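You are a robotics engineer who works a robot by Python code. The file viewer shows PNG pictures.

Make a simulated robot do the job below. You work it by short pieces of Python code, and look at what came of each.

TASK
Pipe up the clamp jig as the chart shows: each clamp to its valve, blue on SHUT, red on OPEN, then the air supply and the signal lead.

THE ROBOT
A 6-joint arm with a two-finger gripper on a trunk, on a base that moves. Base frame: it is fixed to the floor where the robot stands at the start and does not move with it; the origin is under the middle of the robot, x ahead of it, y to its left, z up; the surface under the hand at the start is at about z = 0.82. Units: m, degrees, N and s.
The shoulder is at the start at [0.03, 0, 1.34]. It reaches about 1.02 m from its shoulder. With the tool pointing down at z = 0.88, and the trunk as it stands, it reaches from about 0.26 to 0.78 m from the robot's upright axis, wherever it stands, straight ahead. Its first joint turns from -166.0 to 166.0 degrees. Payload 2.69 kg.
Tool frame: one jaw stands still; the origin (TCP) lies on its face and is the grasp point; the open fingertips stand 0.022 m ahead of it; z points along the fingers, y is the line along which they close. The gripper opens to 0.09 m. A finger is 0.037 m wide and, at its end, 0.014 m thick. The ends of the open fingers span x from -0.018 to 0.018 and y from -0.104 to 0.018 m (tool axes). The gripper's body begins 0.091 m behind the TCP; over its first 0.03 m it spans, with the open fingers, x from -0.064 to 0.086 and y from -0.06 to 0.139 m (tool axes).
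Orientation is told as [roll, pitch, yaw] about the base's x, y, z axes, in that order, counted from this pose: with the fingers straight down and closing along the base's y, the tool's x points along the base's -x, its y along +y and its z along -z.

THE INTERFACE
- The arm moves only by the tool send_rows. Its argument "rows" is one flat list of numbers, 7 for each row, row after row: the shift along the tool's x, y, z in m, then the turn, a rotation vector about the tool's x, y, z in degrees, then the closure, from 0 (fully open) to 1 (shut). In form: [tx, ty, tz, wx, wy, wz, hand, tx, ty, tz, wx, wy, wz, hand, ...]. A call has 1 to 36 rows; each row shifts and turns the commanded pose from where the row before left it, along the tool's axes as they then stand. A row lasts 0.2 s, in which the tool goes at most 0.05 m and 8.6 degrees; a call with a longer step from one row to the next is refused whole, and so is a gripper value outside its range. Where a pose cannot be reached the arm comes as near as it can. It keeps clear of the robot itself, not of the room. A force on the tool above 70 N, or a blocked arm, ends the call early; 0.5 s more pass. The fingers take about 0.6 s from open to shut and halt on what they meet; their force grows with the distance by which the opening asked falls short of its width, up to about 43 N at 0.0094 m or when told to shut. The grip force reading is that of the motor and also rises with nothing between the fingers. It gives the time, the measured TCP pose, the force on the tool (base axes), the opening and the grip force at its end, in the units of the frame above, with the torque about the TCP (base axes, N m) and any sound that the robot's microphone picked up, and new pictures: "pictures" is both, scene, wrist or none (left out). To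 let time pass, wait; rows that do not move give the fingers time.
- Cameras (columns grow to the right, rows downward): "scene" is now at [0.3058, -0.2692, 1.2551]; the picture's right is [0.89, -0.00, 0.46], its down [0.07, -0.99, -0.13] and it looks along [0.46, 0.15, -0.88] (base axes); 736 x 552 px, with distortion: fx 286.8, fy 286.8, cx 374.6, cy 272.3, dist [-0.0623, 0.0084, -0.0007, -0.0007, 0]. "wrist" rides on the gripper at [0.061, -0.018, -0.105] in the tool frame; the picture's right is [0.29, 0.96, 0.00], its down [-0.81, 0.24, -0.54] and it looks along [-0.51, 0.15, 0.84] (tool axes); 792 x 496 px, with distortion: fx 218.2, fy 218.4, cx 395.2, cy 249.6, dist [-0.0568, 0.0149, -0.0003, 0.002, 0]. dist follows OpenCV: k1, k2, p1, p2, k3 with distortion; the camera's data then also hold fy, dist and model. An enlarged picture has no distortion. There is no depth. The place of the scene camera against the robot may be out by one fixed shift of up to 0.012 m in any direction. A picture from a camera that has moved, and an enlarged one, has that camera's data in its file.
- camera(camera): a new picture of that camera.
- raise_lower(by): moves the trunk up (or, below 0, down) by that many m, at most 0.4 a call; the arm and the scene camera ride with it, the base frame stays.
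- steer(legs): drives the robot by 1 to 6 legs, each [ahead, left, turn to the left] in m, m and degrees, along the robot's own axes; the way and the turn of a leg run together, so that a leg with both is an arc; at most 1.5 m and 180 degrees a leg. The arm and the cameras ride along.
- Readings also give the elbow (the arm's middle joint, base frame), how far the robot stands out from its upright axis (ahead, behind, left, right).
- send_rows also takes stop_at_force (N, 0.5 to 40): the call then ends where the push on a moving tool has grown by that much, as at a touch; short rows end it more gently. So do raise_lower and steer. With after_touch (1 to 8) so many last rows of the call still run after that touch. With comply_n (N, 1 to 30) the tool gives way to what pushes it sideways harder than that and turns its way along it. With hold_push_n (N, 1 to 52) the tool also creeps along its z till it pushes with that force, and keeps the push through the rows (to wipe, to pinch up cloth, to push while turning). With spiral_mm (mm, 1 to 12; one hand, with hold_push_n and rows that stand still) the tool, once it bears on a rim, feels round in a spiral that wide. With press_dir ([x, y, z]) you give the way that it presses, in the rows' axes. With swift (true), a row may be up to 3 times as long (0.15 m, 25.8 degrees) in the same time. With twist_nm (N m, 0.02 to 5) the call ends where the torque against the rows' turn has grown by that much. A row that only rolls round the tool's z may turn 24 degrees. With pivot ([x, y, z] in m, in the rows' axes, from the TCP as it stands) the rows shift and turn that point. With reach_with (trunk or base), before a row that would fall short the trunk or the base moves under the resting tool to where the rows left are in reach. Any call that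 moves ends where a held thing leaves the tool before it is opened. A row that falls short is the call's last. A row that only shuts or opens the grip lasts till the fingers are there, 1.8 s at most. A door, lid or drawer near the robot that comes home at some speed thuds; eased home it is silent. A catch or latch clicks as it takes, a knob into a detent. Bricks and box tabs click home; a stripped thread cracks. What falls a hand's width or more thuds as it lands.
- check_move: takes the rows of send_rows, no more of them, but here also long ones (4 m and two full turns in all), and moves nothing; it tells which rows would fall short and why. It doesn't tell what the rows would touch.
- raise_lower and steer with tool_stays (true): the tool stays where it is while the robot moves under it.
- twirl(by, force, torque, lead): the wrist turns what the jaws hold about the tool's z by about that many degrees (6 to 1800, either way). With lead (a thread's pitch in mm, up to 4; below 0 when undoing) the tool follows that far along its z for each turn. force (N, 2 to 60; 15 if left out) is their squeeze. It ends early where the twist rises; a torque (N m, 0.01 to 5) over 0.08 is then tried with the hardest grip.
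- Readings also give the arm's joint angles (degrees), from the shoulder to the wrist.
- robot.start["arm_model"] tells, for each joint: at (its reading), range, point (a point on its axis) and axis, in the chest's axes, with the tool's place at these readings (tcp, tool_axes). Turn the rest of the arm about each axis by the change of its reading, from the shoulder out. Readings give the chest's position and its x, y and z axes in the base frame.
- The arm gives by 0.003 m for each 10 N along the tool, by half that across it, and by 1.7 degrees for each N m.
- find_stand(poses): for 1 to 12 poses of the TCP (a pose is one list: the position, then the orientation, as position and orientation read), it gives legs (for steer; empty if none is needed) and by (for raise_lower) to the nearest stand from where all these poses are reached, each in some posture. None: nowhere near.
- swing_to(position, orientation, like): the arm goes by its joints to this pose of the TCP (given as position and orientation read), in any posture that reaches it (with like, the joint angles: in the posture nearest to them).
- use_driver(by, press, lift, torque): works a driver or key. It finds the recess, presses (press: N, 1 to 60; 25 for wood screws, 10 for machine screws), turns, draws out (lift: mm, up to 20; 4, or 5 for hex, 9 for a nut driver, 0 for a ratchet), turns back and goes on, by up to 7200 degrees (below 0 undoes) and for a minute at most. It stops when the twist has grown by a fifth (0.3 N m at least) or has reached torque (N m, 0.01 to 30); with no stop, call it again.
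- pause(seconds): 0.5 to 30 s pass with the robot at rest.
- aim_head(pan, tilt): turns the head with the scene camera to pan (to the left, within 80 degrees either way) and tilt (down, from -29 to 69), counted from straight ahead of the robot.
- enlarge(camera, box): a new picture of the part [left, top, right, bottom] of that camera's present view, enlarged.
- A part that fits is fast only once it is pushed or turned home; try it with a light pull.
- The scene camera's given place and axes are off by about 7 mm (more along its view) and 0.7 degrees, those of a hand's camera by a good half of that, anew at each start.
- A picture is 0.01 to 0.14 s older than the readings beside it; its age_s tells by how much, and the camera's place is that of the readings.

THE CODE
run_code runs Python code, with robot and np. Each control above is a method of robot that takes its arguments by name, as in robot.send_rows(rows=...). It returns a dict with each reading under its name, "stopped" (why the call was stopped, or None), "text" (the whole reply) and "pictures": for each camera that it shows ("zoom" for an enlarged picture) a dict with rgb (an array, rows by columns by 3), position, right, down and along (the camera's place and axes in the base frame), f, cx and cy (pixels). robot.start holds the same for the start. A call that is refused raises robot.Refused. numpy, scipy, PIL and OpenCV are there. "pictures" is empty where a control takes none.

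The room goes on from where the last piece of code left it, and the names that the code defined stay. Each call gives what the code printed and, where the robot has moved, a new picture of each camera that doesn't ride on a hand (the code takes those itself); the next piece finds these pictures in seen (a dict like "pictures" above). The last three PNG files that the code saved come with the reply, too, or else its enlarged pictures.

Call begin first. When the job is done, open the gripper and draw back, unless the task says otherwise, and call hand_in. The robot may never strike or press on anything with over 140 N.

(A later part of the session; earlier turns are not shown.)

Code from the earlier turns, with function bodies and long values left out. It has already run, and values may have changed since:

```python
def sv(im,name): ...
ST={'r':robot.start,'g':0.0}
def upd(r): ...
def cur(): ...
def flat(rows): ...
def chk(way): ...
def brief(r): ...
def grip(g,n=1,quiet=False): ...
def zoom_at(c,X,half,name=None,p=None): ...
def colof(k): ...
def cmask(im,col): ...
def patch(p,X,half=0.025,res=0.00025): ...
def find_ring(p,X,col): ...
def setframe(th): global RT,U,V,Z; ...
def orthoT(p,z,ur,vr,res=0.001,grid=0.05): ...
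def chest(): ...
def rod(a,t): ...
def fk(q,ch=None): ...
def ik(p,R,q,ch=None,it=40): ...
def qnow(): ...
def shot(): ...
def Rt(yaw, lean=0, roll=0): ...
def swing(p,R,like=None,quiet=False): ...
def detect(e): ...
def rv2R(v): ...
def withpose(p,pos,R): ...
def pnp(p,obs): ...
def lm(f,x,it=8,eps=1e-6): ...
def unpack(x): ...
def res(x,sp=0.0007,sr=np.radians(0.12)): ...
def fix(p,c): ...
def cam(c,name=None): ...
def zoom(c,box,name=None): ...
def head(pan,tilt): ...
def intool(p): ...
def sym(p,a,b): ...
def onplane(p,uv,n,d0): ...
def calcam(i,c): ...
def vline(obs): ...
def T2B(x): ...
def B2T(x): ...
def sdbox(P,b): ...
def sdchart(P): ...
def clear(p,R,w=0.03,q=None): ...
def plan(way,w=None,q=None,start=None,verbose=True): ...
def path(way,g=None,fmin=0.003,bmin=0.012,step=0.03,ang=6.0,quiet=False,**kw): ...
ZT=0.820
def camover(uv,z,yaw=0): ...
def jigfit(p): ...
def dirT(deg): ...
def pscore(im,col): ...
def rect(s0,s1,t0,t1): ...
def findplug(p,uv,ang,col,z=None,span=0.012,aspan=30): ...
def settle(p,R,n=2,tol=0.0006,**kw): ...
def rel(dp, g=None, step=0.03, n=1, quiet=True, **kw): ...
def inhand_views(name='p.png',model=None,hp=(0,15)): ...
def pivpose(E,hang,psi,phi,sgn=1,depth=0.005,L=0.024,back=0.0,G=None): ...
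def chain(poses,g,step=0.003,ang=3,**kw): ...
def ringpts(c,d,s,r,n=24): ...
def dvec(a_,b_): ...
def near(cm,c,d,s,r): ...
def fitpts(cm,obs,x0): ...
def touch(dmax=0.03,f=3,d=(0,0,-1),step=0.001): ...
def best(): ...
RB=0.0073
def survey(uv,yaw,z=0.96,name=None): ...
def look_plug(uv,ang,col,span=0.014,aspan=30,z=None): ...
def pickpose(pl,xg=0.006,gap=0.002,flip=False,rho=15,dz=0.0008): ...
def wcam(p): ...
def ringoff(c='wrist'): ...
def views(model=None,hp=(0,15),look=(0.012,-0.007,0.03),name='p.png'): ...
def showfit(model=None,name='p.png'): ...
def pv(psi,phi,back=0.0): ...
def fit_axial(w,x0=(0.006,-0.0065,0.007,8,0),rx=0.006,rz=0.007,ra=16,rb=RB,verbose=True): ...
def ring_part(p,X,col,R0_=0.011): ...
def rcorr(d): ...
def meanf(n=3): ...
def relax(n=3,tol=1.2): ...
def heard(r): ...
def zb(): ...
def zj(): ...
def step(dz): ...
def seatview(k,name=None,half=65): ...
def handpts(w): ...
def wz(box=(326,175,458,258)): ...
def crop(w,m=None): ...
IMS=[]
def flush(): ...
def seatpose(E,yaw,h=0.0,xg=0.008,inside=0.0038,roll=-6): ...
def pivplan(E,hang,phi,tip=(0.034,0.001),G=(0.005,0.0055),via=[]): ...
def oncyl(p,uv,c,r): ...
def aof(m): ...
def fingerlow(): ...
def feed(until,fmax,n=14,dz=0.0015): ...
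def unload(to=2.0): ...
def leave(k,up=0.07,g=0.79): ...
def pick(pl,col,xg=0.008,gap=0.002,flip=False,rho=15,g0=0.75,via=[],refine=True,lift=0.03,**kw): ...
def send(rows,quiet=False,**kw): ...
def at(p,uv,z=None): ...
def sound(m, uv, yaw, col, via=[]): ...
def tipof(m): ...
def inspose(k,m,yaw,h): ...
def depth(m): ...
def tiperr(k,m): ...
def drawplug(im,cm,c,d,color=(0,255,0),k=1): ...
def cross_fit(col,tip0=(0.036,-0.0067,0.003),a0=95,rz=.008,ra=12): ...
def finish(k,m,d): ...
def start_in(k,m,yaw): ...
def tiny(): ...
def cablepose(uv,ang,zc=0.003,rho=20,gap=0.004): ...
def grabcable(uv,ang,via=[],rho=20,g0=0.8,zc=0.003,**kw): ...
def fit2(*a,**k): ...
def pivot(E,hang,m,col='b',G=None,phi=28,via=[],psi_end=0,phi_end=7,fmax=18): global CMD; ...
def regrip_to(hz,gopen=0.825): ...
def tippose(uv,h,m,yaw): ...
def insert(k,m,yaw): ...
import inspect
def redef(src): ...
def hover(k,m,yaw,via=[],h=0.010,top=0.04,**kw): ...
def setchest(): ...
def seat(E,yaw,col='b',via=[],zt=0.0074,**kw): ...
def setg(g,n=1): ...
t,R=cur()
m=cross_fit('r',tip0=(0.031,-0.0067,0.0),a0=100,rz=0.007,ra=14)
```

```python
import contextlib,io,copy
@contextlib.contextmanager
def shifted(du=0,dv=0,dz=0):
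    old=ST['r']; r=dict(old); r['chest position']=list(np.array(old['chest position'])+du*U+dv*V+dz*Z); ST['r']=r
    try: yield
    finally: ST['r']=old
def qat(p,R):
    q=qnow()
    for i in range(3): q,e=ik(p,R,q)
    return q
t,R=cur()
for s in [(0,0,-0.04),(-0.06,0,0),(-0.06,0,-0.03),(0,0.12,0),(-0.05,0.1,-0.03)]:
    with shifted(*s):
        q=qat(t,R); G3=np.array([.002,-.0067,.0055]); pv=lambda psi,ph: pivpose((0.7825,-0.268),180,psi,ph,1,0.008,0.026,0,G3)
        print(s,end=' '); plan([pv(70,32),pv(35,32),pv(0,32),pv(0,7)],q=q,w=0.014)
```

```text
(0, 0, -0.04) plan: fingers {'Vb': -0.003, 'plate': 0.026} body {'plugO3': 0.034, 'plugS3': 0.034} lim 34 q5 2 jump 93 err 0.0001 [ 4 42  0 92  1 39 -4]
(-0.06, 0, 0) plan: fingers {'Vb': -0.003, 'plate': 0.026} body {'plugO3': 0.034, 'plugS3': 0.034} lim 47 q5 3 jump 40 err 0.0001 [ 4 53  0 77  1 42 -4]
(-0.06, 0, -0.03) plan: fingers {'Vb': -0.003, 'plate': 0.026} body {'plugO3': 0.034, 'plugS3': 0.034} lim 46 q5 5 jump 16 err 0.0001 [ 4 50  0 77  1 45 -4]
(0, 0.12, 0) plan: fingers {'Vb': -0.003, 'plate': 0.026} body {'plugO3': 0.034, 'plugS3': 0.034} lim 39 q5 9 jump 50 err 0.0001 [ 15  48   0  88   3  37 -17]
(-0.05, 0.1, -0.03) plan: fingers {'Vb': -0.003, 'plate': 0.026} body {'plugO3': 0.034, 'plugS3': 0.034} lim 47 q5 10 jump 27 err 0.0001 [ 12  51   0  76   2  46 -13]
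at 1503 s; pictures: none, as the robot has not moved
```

```python
m=pivot((0.7825,-0.268),180,m,'r',G=(0.002,0.0055),phi=25.5); flush(); cam('wrist','w.png');
```

```text
plan: fingers {'Vb': 0.001, 'plate': 0.021} body {'plugO3': 0.035, 'Vb': 0.038} lim 39 q5 6 jump 9 err 0.0001 [ 4 46  0 92  1 35 -4]
pivot: psi0 77 start err [ 0.3 -0.2  1. ] face met 0.3 mm late 
force 0.5 [0.6, 0.2, -0.1] 0.0136 18.7
Traceback (most recent call last):
  File "code149", line 1, in <module>
    m=pivot((0.7825,-0.268),180,m,'r',G=(0.002,0.0055),phi=25.5); flush(); cam('wrist','w.png');
RuntimeError: arc: stopped or no contact
at 1512 s; pictures: scene, p.png
```

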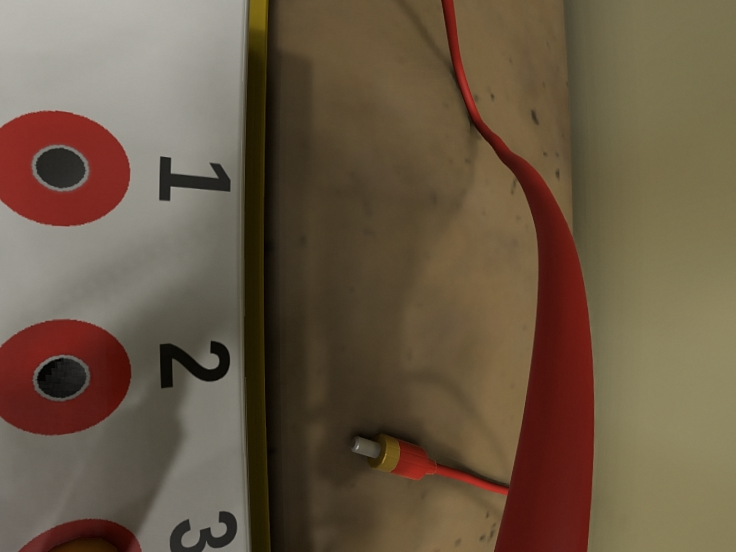

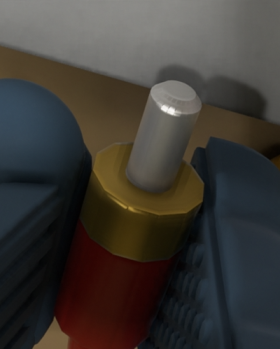

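```python
rel(0.02*U+[0,0,0.012],step=0.005); t,R=cur()
path([(t+0.01*U+[0,0,0.03],Rt(0,10))],step=0.01,ang=4)
t,R=cur()
for s in [(-0.1,0,-0.05),(0,0.24,0),(-0.04,0.24,-0.02),(-0.08,0.2,-0.03)]:
    with shifted(*s):
        q=qat(t,R); G3=np.array([.002,-.0067,.0055]); pv=lambda psi,ph: pivpose((0.7825,-0.268),180,psi,ph,1,0.008,0.026,0,G3)
        print(s,end=' '); plan([pv(66,36),pv(35,36),pv(0,36),pv(0,7)],q=q,w=0.014)
```

```text
plan: fingers {'Vb': 0.032, 'barC': 0.049} body {'plugO3': 0.068, 'Vb': 0.079} lim 50 q5 18 jump 7 err 0.0000 [ 4 46  0 85  1 39 -4]
clock: 1514.7 | position: [0.7507, -0.4367, 0.9343] | orientation: [0.3, -10.0, -12.8] | force: [-0.1, -0.5, 0.3] | wrist_torque: [0.02, 0.0, -0.03] | width: 0.0136 | gripper_force: 18.6 | joint angles: [3.6, 45.8, 0.0, 85.2, 1.1, 38.8, -3.8] | joints allow a turn about the tool's z of: [170.0, -170.0] | stops so far: 1, the hardest at 102 N
(-0.1, 0, -0.05) plan: fingers {'Vb': -0.003, 'plugO3': 0.026} body {'plugS3': 0.029, 'plugS1': 0.03} lim 52 q5 5 jump 15 err 0.0001 [ 3 55  0 65  1 53 -3]
(0, 0.24, 0) plan: fingers {'Vb': -0.003, 'plugO3': 0.026} body {'plugS3': 0.029, 'plugS1': 0.03} lim 46 q5 16 jump 28 err 0.0001 [ 25  53   0  77   4  43 -28]
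(-0.04, 0.24, -0.02) plan: fingers {'Vb': -0.003, 'plugO3': 0.026} body {'plugS3': 0.029, 'plugS1': 0.03} lim 54 q5 17 jump 24 err 0.0001 [ 24  56   0  67   4  51 -26]
(-0.08, 0.2, -0.03) plan: fingers {'Vb': -0.003, 'plugO3': 0.026} body {'plugS3': 0.029, 'plugS1': 0.03} lim 53 q5 15 jump 23 err 0.0001 [ 20  59   0  59   3  55 -21]
at 1515 s; pictures: scene
```

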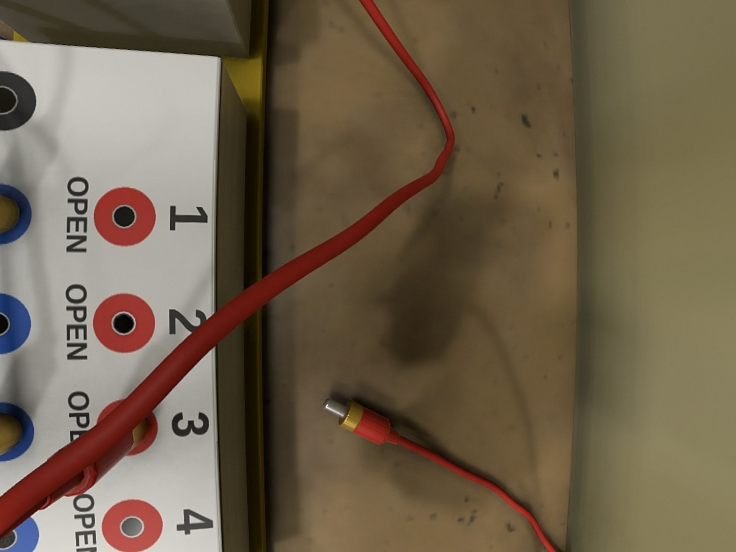

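```python
rel([0,0,0.02],step=0.01)
r=upd(robot.steer(legs=[[-0.04,0.24,0]],tool_stays=True)); print(r['stopped'],r['position'],r['joint angles']); setchest()
r=upd(robot.raise_lower(by=-0.02,tool_stays=True)); print(r['stopped'],r['chest position'])
head(-50,0)
redef(inspect.getsource(pivot).replace("s['jump']>25","s['jump']>30"))
m=pivot((0.7825,-0.270),180,m,'r',G=(0.002,0.0055),phi=36); flush(); cam('wrist','w.png');
```

```text
None [0.7508, -0.4403, 0.9537] [22.7, 58.0, 0.0, 57.2, 4.8, 55.4, -24.5]
base [0.082 0.008] -12.1
None [0.0865, -0.0151, 1.1126]
plan: fingers {'Vb': 0.001, 'plate': 0.025} body {'plugS3': 0.028, 'plugO3': 0.032} lim 54 q5 16 jump 24 err 0.0001 [ 24  56   0  66   4  51 -25]
pivot: psi0 66 start err [-0.1 -0.1 -1.1] face met -0.1 mm late 
force 10.7 [10.1, -4.0, 3.5] 0.0136 19.4
  mid err [ 3.8 -0.2  0.8]
force 0.9 [0.7, -0.9, 1.6] 0.0136 19.0
in hand: middle [ 8.2 -6.7 -0.8] a 4.2 b -0.0 tip [10.1 -6.7 25.1] score 0.80
0.0136 17.9
at 1542 s; pictures: scene, p.png, w.png
```

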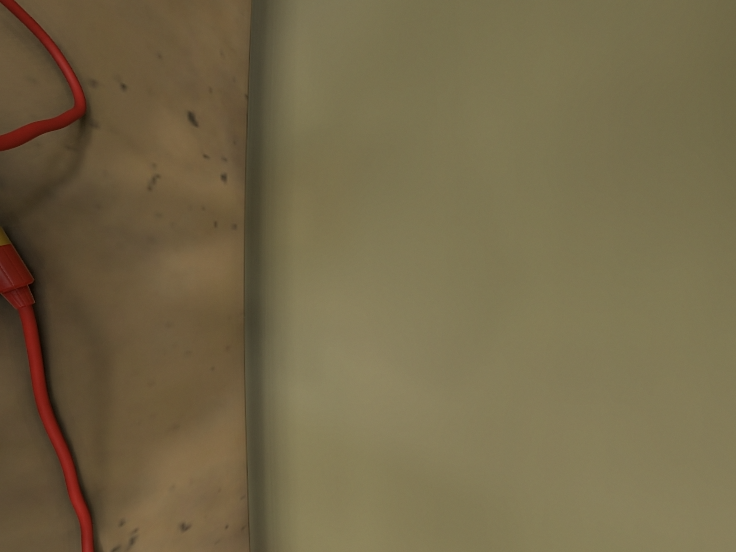

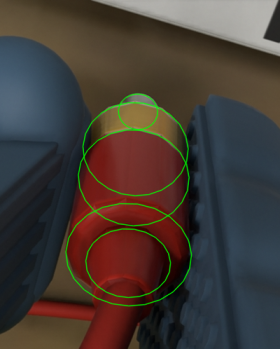

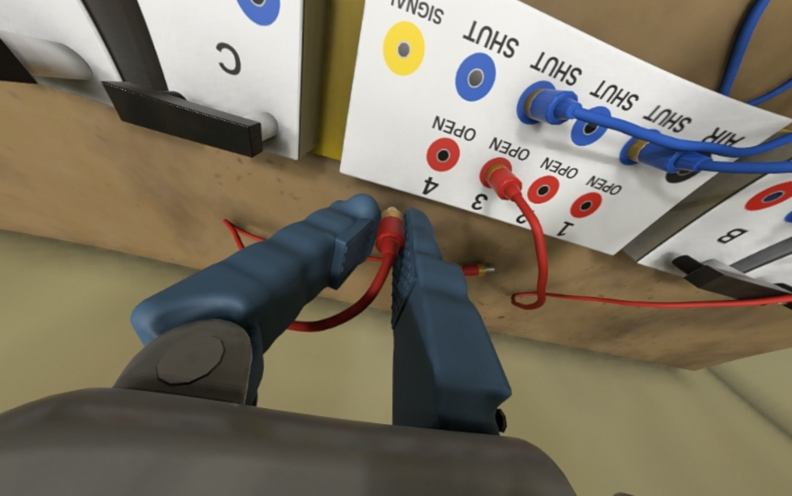

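```python
m=sound(m,(0.760,-0.285),0,'r'); head(0,0); sv(crop(wz((326,185,458,268)),m),'p.png')
```

```text
tip depth by touch 26.6 finger over box 3.8
in hand: middle [ 7.8 -6.4  0.6] a 3.8 b 0.1 tip [ 9.5 -6.4 26.6] score 0.77
at 1548 s; pictures: scene, p.png
```

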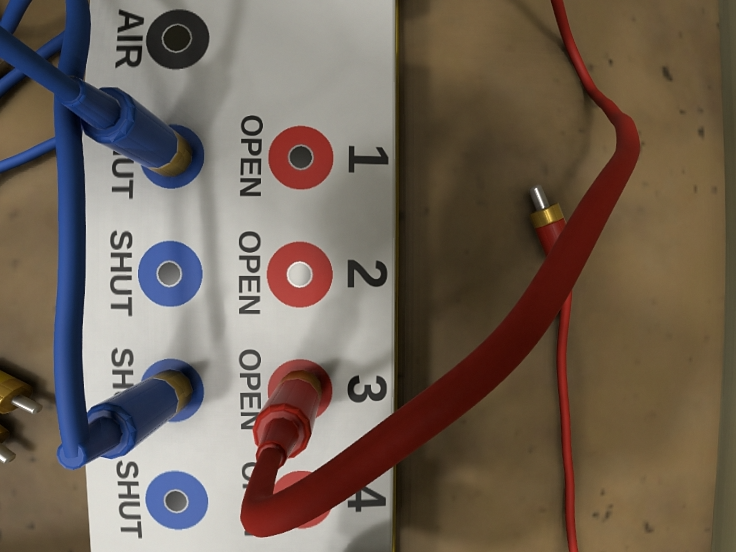

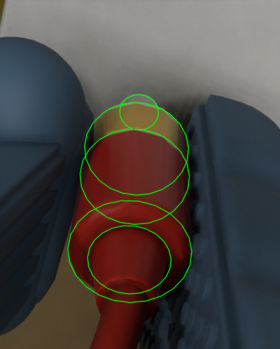

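```python
grip(1.0,1,quiet=True); t,R=cur()
path([(t+[0,0,0.06],R),(T2B((0.84,-0.32,1.0)),Rt(30)),(T2B((0.86,-0.32,1.0)),Rt(85))],step=0.02,ang=6)
r=upd(robot.steer(legs=[[0,-0.42,0]])); print(r['stopped'],B2T(r['position']),r['force']); setchest()
cam('wrist','w.png');
```

```text
plan: fingers {'Vb': 0.03, 'barC': 0.033} body {'plugO3': 0.067, 'plugS3': 0.08} lim 26 q5 56 jump 11 err 0.0383 [  24   67    0   29    0   83 -109]
Traceback (most recent call last):
  File "code153", line 2, in <module>
    path([(t+[0,0,0.06],R),(T2B((0.84,-0.32,1.0)),Rt(30)),(T2B((0.86,-0.32,1.0)),Rt(85))],step=0.02,ang=6)
    ~~~~^^^^^^^^^^^^^^^^^^^^^^^^^^^^^^^^^^^^^^^^^^^^^^^^^^^^^^^^^^^^^^^^^^^^^^^^^^^^^^^^^^^^^^^^^^^^^^^^^^
  File "code26", line 61, in path
    raise RuntimeError('path refused by my check')
RuntimeError: path refused by my check
at 1549 s; pictures: scene
```

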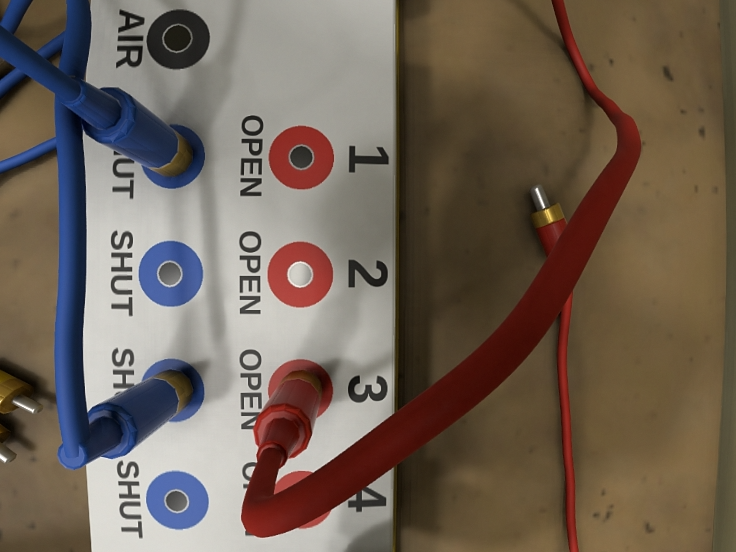

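```python
rel([0,0,0.07],step=0.015)
r=upd(robot.steer(legs=[[0.03,-0.42,0]],tool_stays=True)); print(r['stopped'],B2T(r['position']),r['force']); setchest()
path([(T2B((0.84,-0.36,1.0)),Rt(30)),(T2B((0.85,-0.60,1.0)),Rt(85))],step=0.02,ang=6)
cam('wrist','w.png');
```

```text
None [ 0.7674 -0.2698  0.9849] [-0.5, -0.2, -0.8]
base [ 0.121 -0.41 ] -11.6
plan: fingers {'barC': 0.065, 'barD': 0.082} body {'wall': 0.107, 'plugO3': 0.126} lim 42 q5 53 jump 6 err 0.0000 [  16   55    0   52    0   73 -101]
clock: 1563.3 | position: [0.6979, -0.7748, 1.0001] | orientation: [0.0, 0.2, 71.8] | force: [-0.2, 0.7, -0.4] | wrist_torque: [-0.01, 0.03, -0.04] | width: 0.0134 | gripper_force: 43.0 | joint angles: [16.4, 54.4, 0.0, 53.3, -0.2, 71.9, -99.9] | joints allow a turn about the tool's z of: [270.0, -70.0] | stops so far: 1, the hardest at 102 N
at 1563 s; pictures: scene, w.png
```

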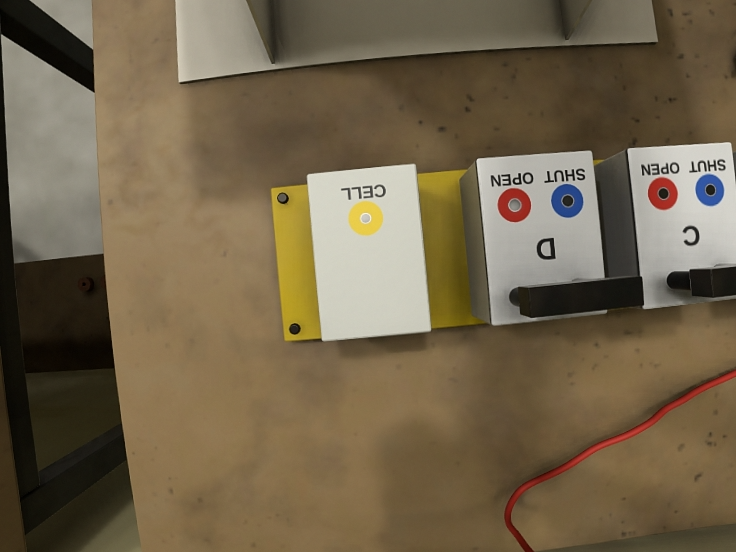

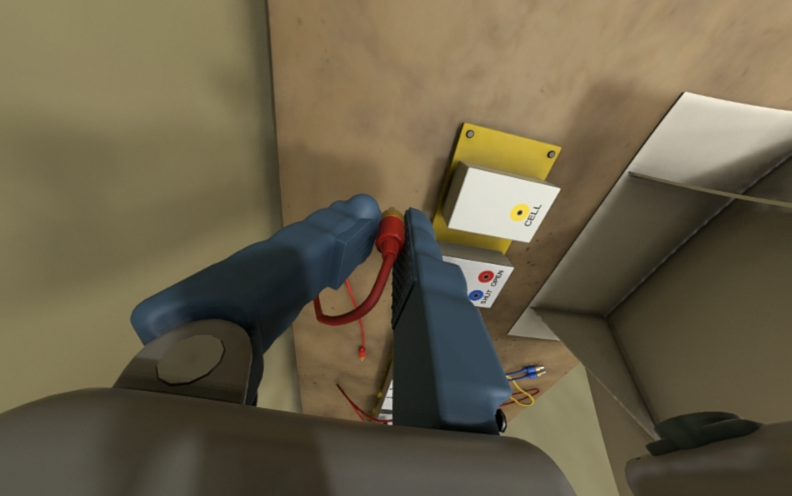

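```python
w=wcam(cam('wrist')); print(at(w,(362,352)))
path([(T2B((0.83,-0.78,1.03)),Rt(85))],step=0.02,ang=6)
w=wcam(cam('wrist','w.png'))
```

```text
[ 0.8514 -0.2191]
plan: fingers {'wall': 0.107, 'barD': 0.121} body {'chart': 0.042, 'wall': 0.107} lim 5 q5 73 jump 11 err 0.0131 [  30   75    0    7    0   98 -114]
Traceback (most recent call last):
  File "code155", line 2, in <module>
    path([(T2B((0.83,-0.78,1.03)),Rt(85))],step=0.02,ang=6)
    ~~~~^^^^^^^^^^^^^^^^^^^^^^^^^^^^^^^^^^^^^^^^^^^^^^^^^^^
  File "code26", line 61, in path
    raise RuntimeError('path refused by my check')
RuntimeError: path refused by my check
at 1564 s; pictures: none, as the robot has not moved
```

```python
way=[(T2B((0.85,-0.70,1.0)),Rt(85,-20)),(T2B((0.85,-0.83,0.98)),Rt(85,-35))]
path(way,step=0.02,ang=5)
w=wcam(cam('wrist','w.png'))
```

```text
plan: fingers {'wall': 0.103, 'CELLb': 0.12} body {'chart': 0.074, 'wall': 0.095} lim 33 q5 69 jump 3 err 0.0000 [ 23  68   0  35 -36  69 -96]
clock: 1566.7 | position: [0.647, -0.9967, 0.9809] | orientation: [0.0, 34.5, 72.5] | force: [-0.1, -0.3, -0.7] | wrist_torque: [0.01, -0.01, 0.0] | width: 0.0134 | gripper_force: 42.8 | joint angles: [23.0, 67.5, 0.0, 36.3, -35.6, 68.6, -96.2] | joints allow a turn about the tool's z of: [260.0, -70.0] | stops so far: 1, the hardest at 102 N
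at 1567 s; pictures: scene, w.png
```

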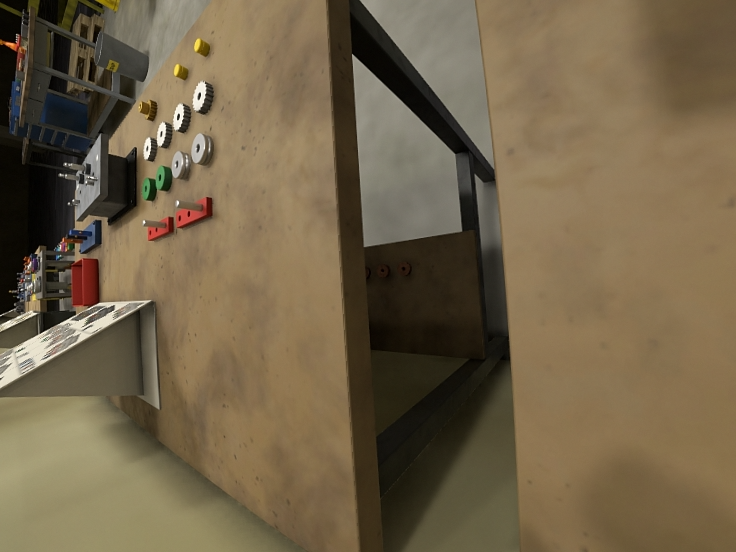

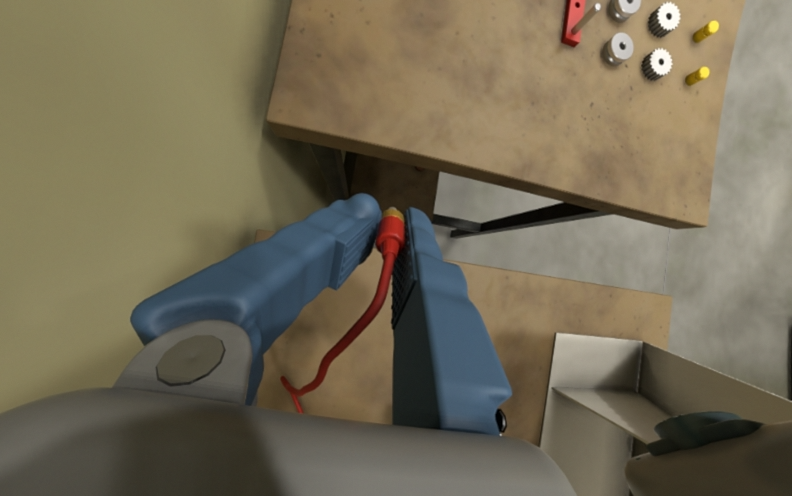

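```python
path([(T2B((0.86,-0.78,0.92)),Rt(85,-35)),(T2B((0.87,-0.715,0.852)),Rt(85,-35))],step=0.015,ang=5)
r=rel([0,0,-0.02],step=0.0015,stop_at_force=2.5); print(r['stopped'],cur()[0])
grip(0.78,3,quiet=True); rel([0,0,0.06],step=0.01)
p,R=camover((0.76,-0.52),1.08,90); path([(p,R)],step=0.02,ang=5)
S=cam('scene'); sv(orthoT(S,ZT+RB,(0.55,1.0),(-0.86,-0.1),0.001),'p.png')
```

```text
plan: fingers {'table': 0.005, 'CELLb': 0.074} body {'CELLb': 0.021, 'chart': 0.033} lim 35 q5 63 jump 2 err 0.0000 [ 14  74   0  45 -40  63 -79]
clock: 1569.7 | position: [0.6907, -0.8898, 0.8495] | orientation: [0.1, 34.9, 72.6] | force: [0.0, -0.1, -1.0] | wrist_torque: [-0.03, 0.01, 0.02] | width: 0.0134 | gripper_force: 43.0 | joint angles: [14.2, 72.8, 0.0, 46.2, -40.0, 61.8, -78.7] | joints allow a turn about the tool's z of: [250.0, -90.0] | stops so far: 1, the hardest at 102 N
stopped in row 5: the force on the tool changed by as much as was asked; the commanded pose now lies on the row's line, as far along as the tool got [ 0.6921 -0.8892  0.8478]
plan: fingers {'table': 0.07, 'wall': 0.08} body {'chart': 0.075, 'wall': 0.076} lim 30 q5 65 jump 3 err 0.0000 [ 10  55   0  40   0  85 -99]
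clock: 1577.6 | position: [0.7391, -0.701, 1.0823] | orientation: [-0.4, 0.0, 77.2] | force: [0.9, 0.2, 0.1] | wrist_torque: [0.02, 0.02, -0.02] | width: 0.0198 | gripper_force: 0.0 | joint angles: [9.8, 53.7, 0.0, 42.1, 0.0, 83.7, -98.8] | joints allow a turn about the tool's z of: [270.0, -70.0] | stops so far: 1, the hardest at 102 N
at 1578 s; pictures: scene, p.png
```

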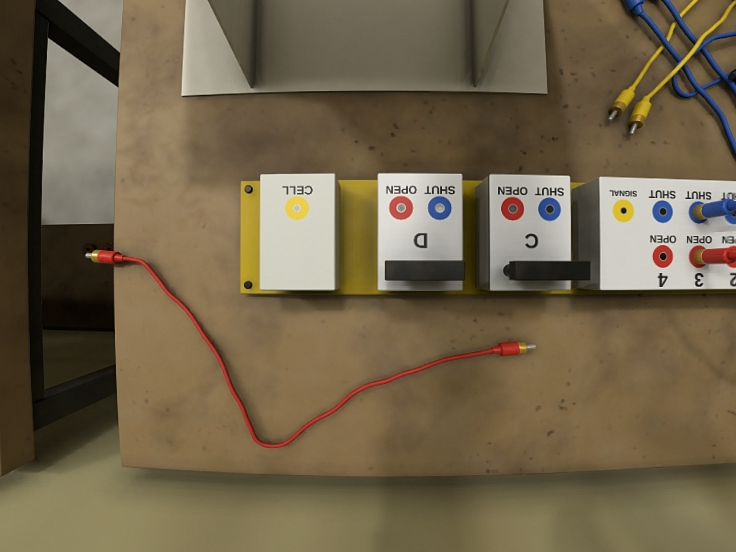

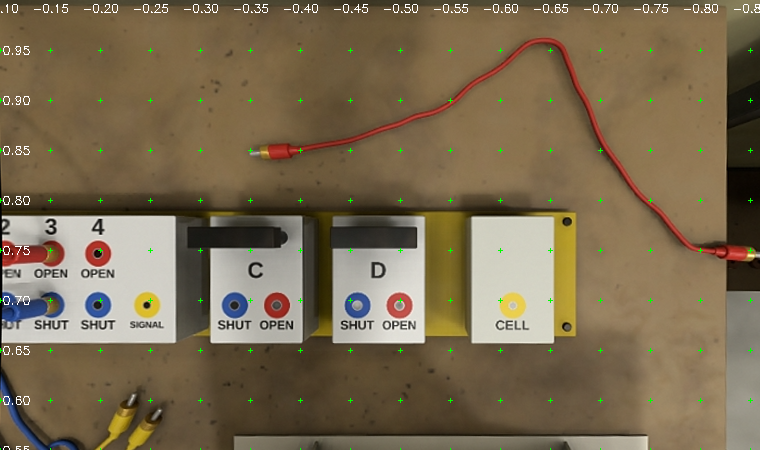

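```python
path([(T2B((0.78,-0.45,1.03)),Rt(0)),camover((0.84,-0.378),0.99,-88)],step=0.02,ang=7)
pl=look_plug((0.849,-0.378),92,'r'); print({k:v for k,v in pl.items() if k!='im'})
pick(pl,'r',xg=0.009,rho=7,g0=0.76)
t,R=cur()
m=seat((0.7825,-0.282),-90,'r',via=[(t+[0,0,0.07],R)],xg=0.009,roll=-2); flush()
```

```text
plan: fingers {'barC': 0.057, 'barD': 0.076} body {'wall': 0.089, 'chart': 0.113} lim 33 q5 51 jump 5 err 0.0001 [-1 33  0 96  0 51 90]
clock: 1583.6 | position: [0.6223, -0.5306, 0.9889] | orientation: [-0.4, 0.0, -100.8] | force: [-0.3, -0.4, -0.1] | wrist_torque: [-0.03, 0.0, 0.02] | width: 0.0198 | gripper_force: 0.1 | joint angles: [-1.8, 33.0, 0.0, 95.7, 0.0, 51.5, 90.9] | joints allow a turn about the tool's z of: [80.0, -260.0] | stops so far: 1, the hardest at 102 N
{'uv': array([ 0.8488, -0.3762]), 'ang': 94.35382478286175, 'score': np.float64(0.9350901246070862), 'z': 0.828}
plan: fingers {'table': 0.001, 'barC': 0.007} body {'barC': 0.024, 'wall': 0.034} lim 60 q5 42 jump 1 err 0.0000 [-1 58  0 72  1 42 87]
wrist re-find: side 0.3 along -0.2 ang -1.0 score 0.91
touch height over the bench -0.0001
width 0.012 0.0113 41.2
plan: fingers {'Vb': -0.0, 'Cb': 0.031} body {'barC': 0.064, 'plugO3': 0.071} lim 63 q5 52 jump 1 err 0.0000 [ -9  51   0  79   1  52 100]
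seat: contact at plug depth 13.3 mm side err [-1.  1.]
[g1.000 zc 13.3 F 1 w 11.3 N 42] [g1.000 zc 13.2 F 5 w 11.3 N 42] [g1.000 zc 13.2 F 10 w 11.3 N 41] [g0.872 zc 9.0 F -0 w 14.0 N 10] [g0.872 zc 8.8 F 3 w 14.0 N 10] [g0.872 zc 8.7 F 6 w 14.0 N 10] [g0.872 zc 8.7 F 7 w 14.0 N 10] [g0.872 zc 8.7 F 12 w 14.0 N 10] [g0.872 zc 8.7 F 14 w 14.0 N 10] [g0.872 zc 9.8 F 17 w 14.0 N 10] [g0.872 zc 9.7 F 20 w 14.0 N 10] [g0.872 zc 9.7 F 22 w 14.0 N 10] [g0.872 zc 5.7 F 22 w 13.7 N 10]
width 0.0132 40.8
in hand: middle [ 9.  -6.7  7.1] a 90.3 b 0.1 tip [35.  -6.7  6.9] score 0.86
at 1624 s; pictures: scene, p.png
```

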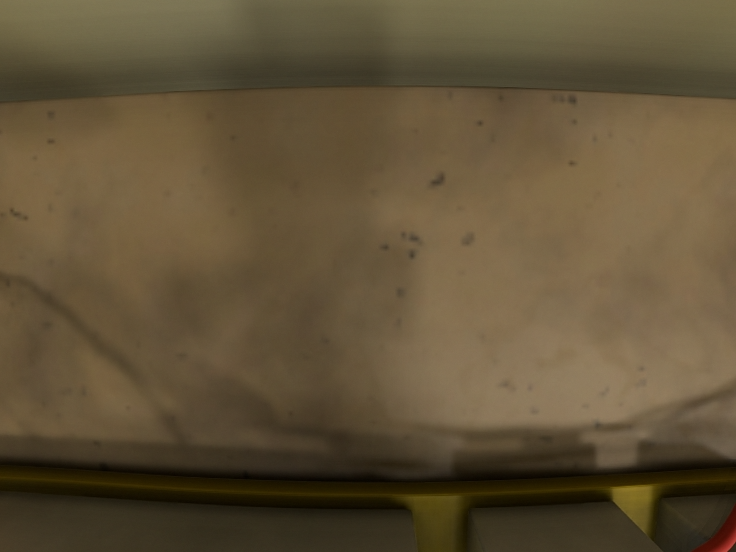

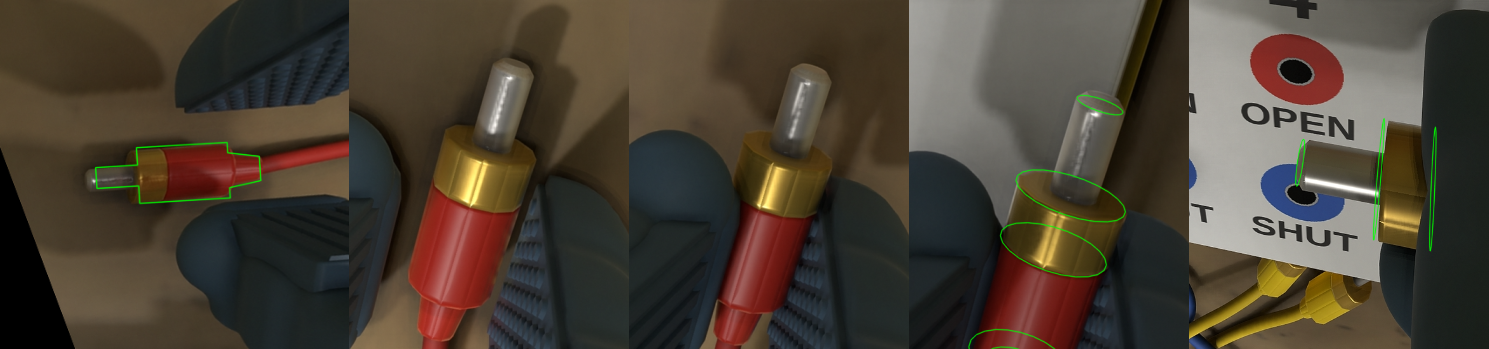

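```python
redef(inspect.getsource(seat).replace("if zc<zt or f[2]>23 or r['stopped']: break","if zc<zt or f[2]>23 or r['stopped'] or (ST['r']['width']>0.0138 and zc<0.0095 and f[2]>9): break").replace("if zc>0.009 or ST","if min(zc,m[0][2])>0.009 or ST"))
head(-50,0)
m=pivot((0.7825,-0.270),180,m,'r',phi=26); flush(); cam('wrist','w.png');
```

```text
plan: fingers {'Vb': 0.005, 'barC': 0.029} body {'plugO3': 0.046, 'plugS3': 0.049} lim 44 q5 13 jump 11 err 0.0001 [-12  46   0  86  -2  41  15]
pivot: psi0 62 start err [-0.8  0.2 -0.6] face met -0.1 mm late 
force 7.7 [7.6, -1.1, -1.5] 0.0139 19.3
  mid err [ 3.2  1.3 -0.2]
force 3.9 [3.6, -1.6, -0.3] 0.0139 19.1
in hand: middle [ 3.4 -6.6 11.6] a 10.0 b -0.9 tip [ 7.9 -7.  37.2] score 0.71
0.0139 18.4
at 1647 s; pictures: scene, p.png, w.png
```

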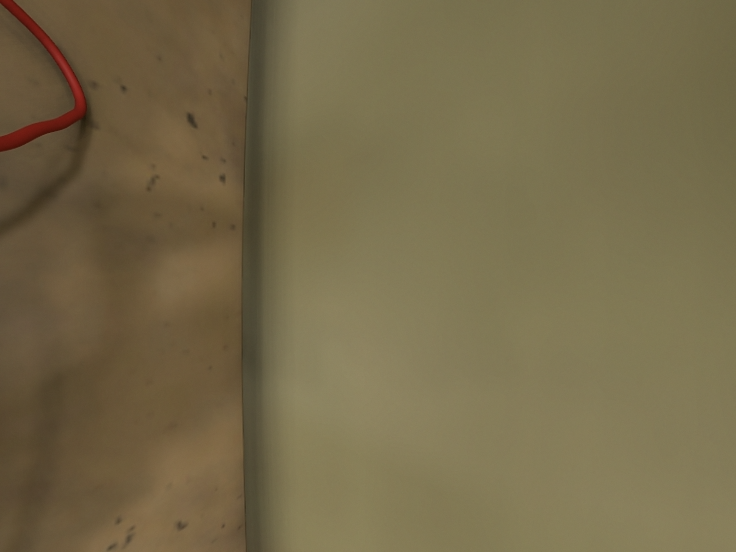

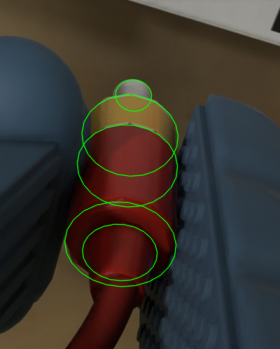

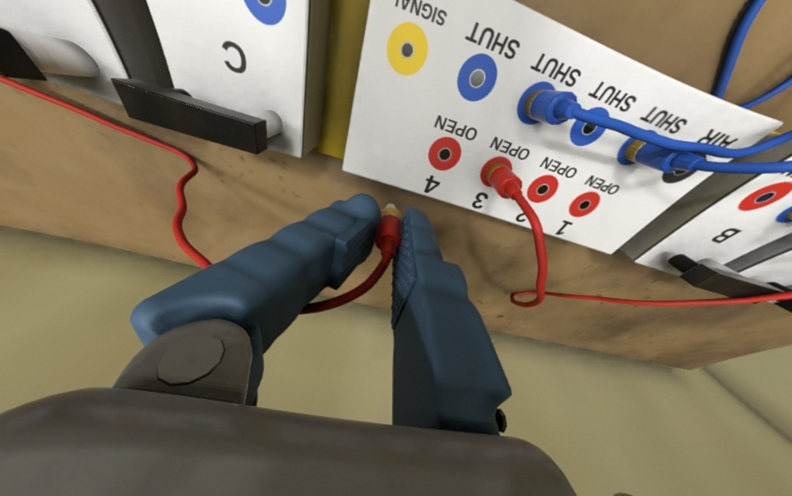

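```python
m=sound(m,(0.760,-0.285),0,'r'); head(0,0)
t,R=cur()
path([(t+[0,0,0.10],R),tippose((0.77,-0.2),0.15,m,0),tippose((0.755,-0.125),0.12,m,0)],step=0.015)
cam('wrist','w.png');
```

```text
tip depth by touch 36.2 finger over box 12.8
in hand: middle [ 3.7 -6.5 10.6] a 9.7 b -0.1 tip [ 8.1 -6.6 36.2] score 0.70
plan: fingers {'barC': 0.04, 'Vb': 0.043} body {'plugO3': 0.081, 'plugS3': 0.088} lim 52 q5 36 jump 2 err 0.0000 [-26  39   0  79  -5  53  30]
clock: 1658.9 | position: [0.711, -0.2814, 1.0274] | orientation: [0.1, -9.9, -12.3] | force: [0.3, -0.2, 0.0] | wrist_torque: [0.02, -0.01, -0.02] | width: 0.0132 | gripper_force: 43.2 | joint angles: [-26.2, 38.0, 0.0, 80.3, -5.5, 52.6, 29.9] | joints allow a turn about the tool's z of: [140.0, -200.0] | stops so far: 1, the hardest at 102 N
at 1659 s; pictures: scene, w.png
```

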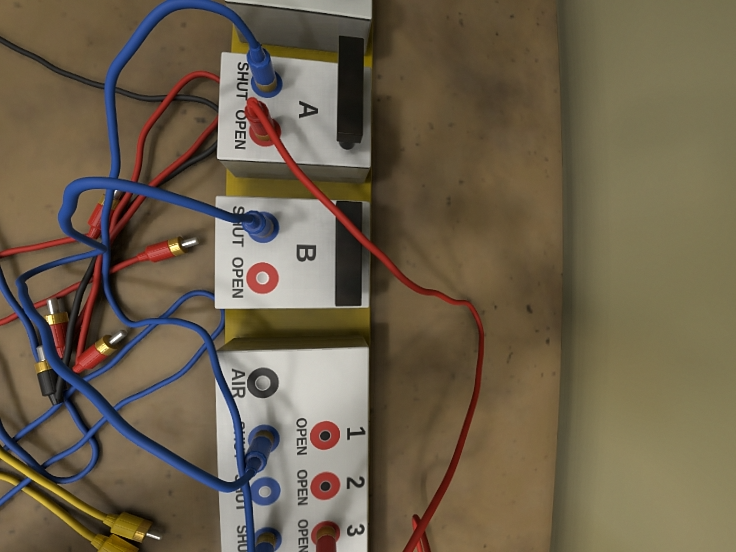

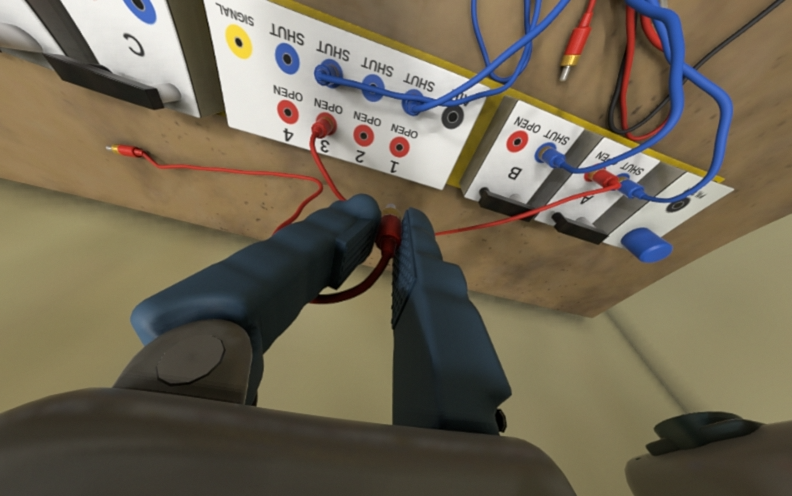

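```python
m,e=hover('O1',m,0)
assert e is not None and np.hypot(*e[:2])<0.004
insert('O1',m,0); flush()
```

```text
plan: fingers {'Vb': 0.007, 'plugS1': 0.02} body {'barB': 0.034, 'plugBS': 0.049} lim 62 q5 39 jump 1 err 0.0001 [-26  47   0  85  -7  39  32]
in hand: middle [ 3.7 -6.7 10.7] a 10.4 b -0.3 tip [ 8.4 -6.8 36.2] score 0.73
to socket (u,v,z) mm [  1.1   1.2 -10.3] r 10.9 n 56
to socket (u,v,z) mm [-1.6 -0.5 -5.9] r 10.9 n 51
to socket (u,v,z) mm [-1.4 -0.5 -3.4] r 10.9 n 45
to socket (u,v,z) mm [ 0.1 -0.1 -3.6] r 11.0 n 39
39.6:-0(0) 38.6:-1(0) 35.9:-0(1) 35.7:1(1) 35.3:2(3) 33.3:3(2) 32.2:3(1) 30.6:4(1) 30.7:5(2) 29.1:8(2) 28.4:10(1) 27.9:11(1) 25.4:9(1)* ['heard: snap']
depth 11.8 finger over box 0.9
regrip at 29.6 0.0133
29.6:4(0) 29.6:6(2) 28.9:9(1) 29.9:10(1) 29.8:14(2) 29.8:16(3) 29.8:18(1) 29.8:22(2) []
29.8:24(2) []
finger over box 5.3
O1 snap
at 1703 s; pictures: scene, p.png
```

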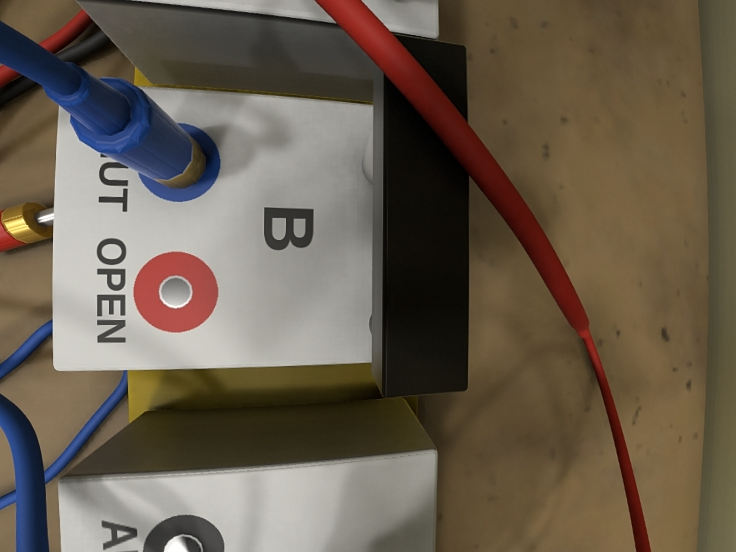

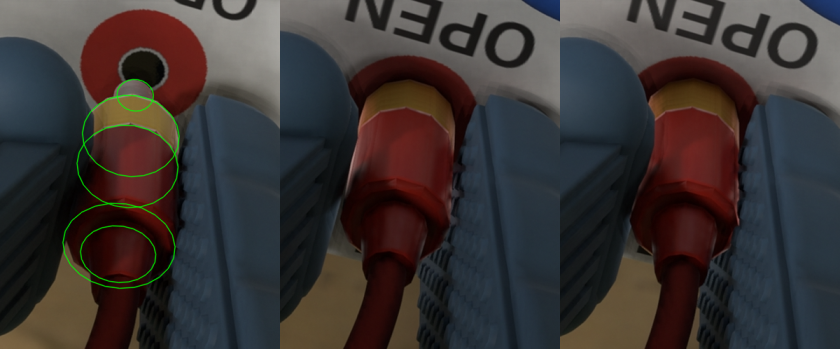

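```python
leave('O1',up=0.13)
path([(T2B((0.74,-0.25,1.06)),Rt(-40)),camover((0.85,-0.38),1.04,-90)],step=0.02,ang=6)
S=cam('scene'); sv(orthoT(S,ZT+RB,(0.62,1.0),(-0.7,-0.05),0.0007),'p.png')
```

```text
force [0.0, -1.4, 0.6]
plan: fingers {'plugO1': 0.1, 'plugS1': 0.103} body {'wall': 0.138, 'chart': 0.139} lim 52 q5 53 jump 3 err 0.0000 [-1 31  0 91  0 58 92]
clock: 1711.7 | position: [0.6315, -0.5328, 1.0404] | orientation: [-0.3, -0.1, -102.7] | force: [0.1, -0.1, 0.0] | wrist_torque: [0.0, 0.02, 0.02] | width: 0.0195 | gripper_force: 0.0 | joint angles: [-1.8, 30.5, 0.0, 91.0, -0.1, 58.6, 92.8] | joints allow a turn about the tool's z of: [80.0, -260.0] | stops so far: 1, the hardest at 102 N
at 1712 s; pictures: scene, p.png
```

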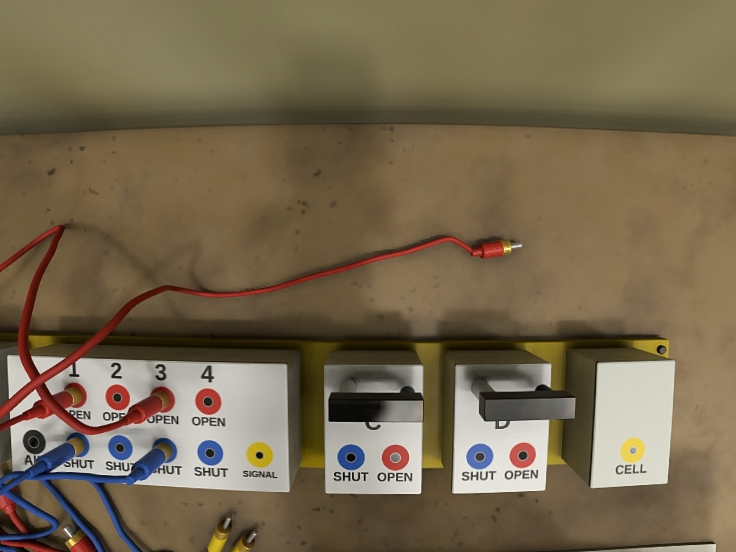

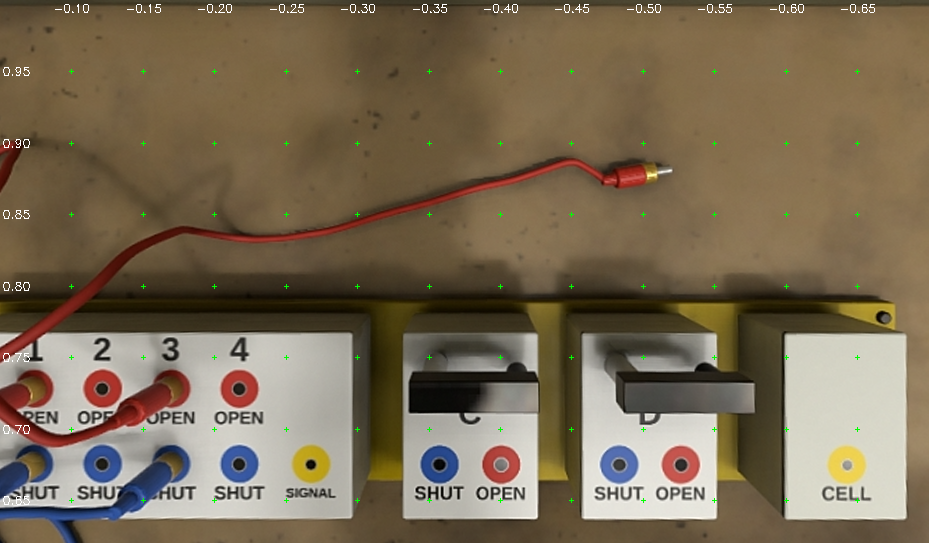

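```python
pl=look_plug((0.878,-0.495),-80,'r'); print({k:v for k,v in pl.items() if k!='im'})
head(-50,0)
via=[(T2B((0.80,-0.46,1.04)),Rt(0)),(T2B((0.85,-0.49,1.02)),Rt(100))]
for rho in (10,15):
    p,R=pickpose(pl,0.009,0.002,False,rho); plan(via+[(p+[0,0,0.08],R),(p,R)],w=0.0225)
tiny()
```

```text
{'uv': array([ 0.8777, -0.4963]), 'ang': -80.84129122810795, 'score': np.float64(0.8556727170944214), 'z': 0.828}
plan: fingers {'table': 0.002, 'plate': 0.061} body {'barD': 0.023, 'barC': 0.026} lim 32 q5 59 jump 6 err 0.0001 [   7   74    0   38   -3   77 -104]
plan: fingers {'table': 0.0, 'plate': 0.061} body {'chart': -0.051, 'wall': 0.026} lim 10 q5 59 jump 18 err 0.0001 [   6   87    0   12   -4   96 -104]
at 1713 s; pictures: scene, p.png
```

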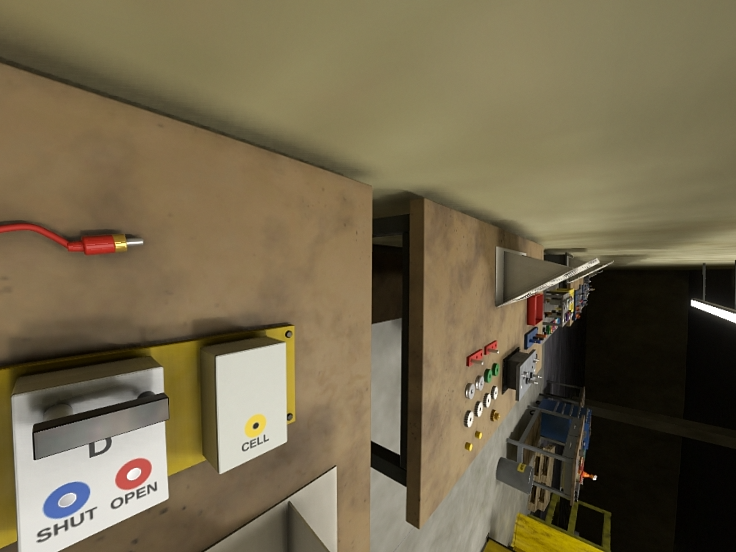

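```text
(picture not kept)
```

```python
p,R=pickpose(pl,0.009,0.002,False,7); s=plan(via+[(p+[0,0,0.08],R),(p,R)],w=0.0225); print(s['chart'],s['wall'])
assert s['chart']>0.06
pick(pl,'r',xg=0.009,rho=7,via=via)
t,R=cur()
p,Rs=seatpose((0.7825,-0.280),-90,0.008,xg=0.009,roll=-2)
path([(t+[0,0,0.09],R),(T2B((0.85,-0.46,1.0)),Rt(90)),(T2B((0.82,-0.40,1.0)),Rt(0)),(T2B((0.79,-0.30,0.98)),Rt(-90)),(p+[0,0,0.04],Rs)],step=0.015,ang=5)
head(0,0); flush(); cam('wrist','w.png');
```

```text
plan: fingers {'table': 0.001, 'plate': 0.061} body {'barD': 0.018, 'barC': 0.022} lim 38 q5 59 jump 6 err 0.0001 [   7   71    0   45   -2   71 -105]
0.05411549341906881 0.05950701225980942
Traceback (most recent call last):
  File "code164", line 2, in <module>
    assert s['chart']>0.06
           ^^^^^^^^^^^^^^^
AssertionError
at 1713 s; pictures: none, as the robot has not moved
```

```python
pick(pl,'r',xg=0.009,rho=7,via=via)
t,R=cur()
p,Rs=seatpose((0.7825,-0.280),-90,0.008,xg=0.009,roll=-2)
path([(t+[0,0,0.09],R),(T2B((0.85,-0.46,1.0)),Rt(90)),(T2B((0.82,-0.40,1.0)),Rt(0)),(T2B((0.79,-0.30,0.98)),Rt(-90)),(p+[0,0,0.04],Rs)],step=0.015,ang=5)
head(0,0); flush(); cam('wrist','w.png');
```

```text
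plan: fingers {'table': 0.001, 'plate': 0.061} body {'barD': 0.018, 'barC': 0.022} lim 43 q5 71 jump 1 err 0.0000 [   7   71    0   45   -2   71 -105]
wrist re-find: side 1.1 along -1.1 ang -0.2 score 0.93
touch height over the bench -0.0001
width 0.011 0.011 37.2
plan: fingers {'barC': 0.043, 'table': 0.045} body {'wall': 0.059, 'barD': 0.061} lim 34 q5 57 jump 6 err 0.0000 [ -9  47   0  78   1  57 100]
clock: 1741.9 | position: [0.7044, -0.4541, 0.9399] | orientation: [-1.6, -0.2, -102.8] | force: [0.5, -0.5, -0.4] | wrist_torque: [-0.01, 0.01, 0.02] | width: 0.011 | gripper_force: 37.3 | joint angles: [-9.8, 46.4, 0.0, 79.1, 0.1, 55.9, 100.8] | joints allow a turn about the tool's z of: [70.0, -270.0] | stops so far: 1, the hardest at 102 N
at 1743 s; pictures: scene, p.png, w.png
```

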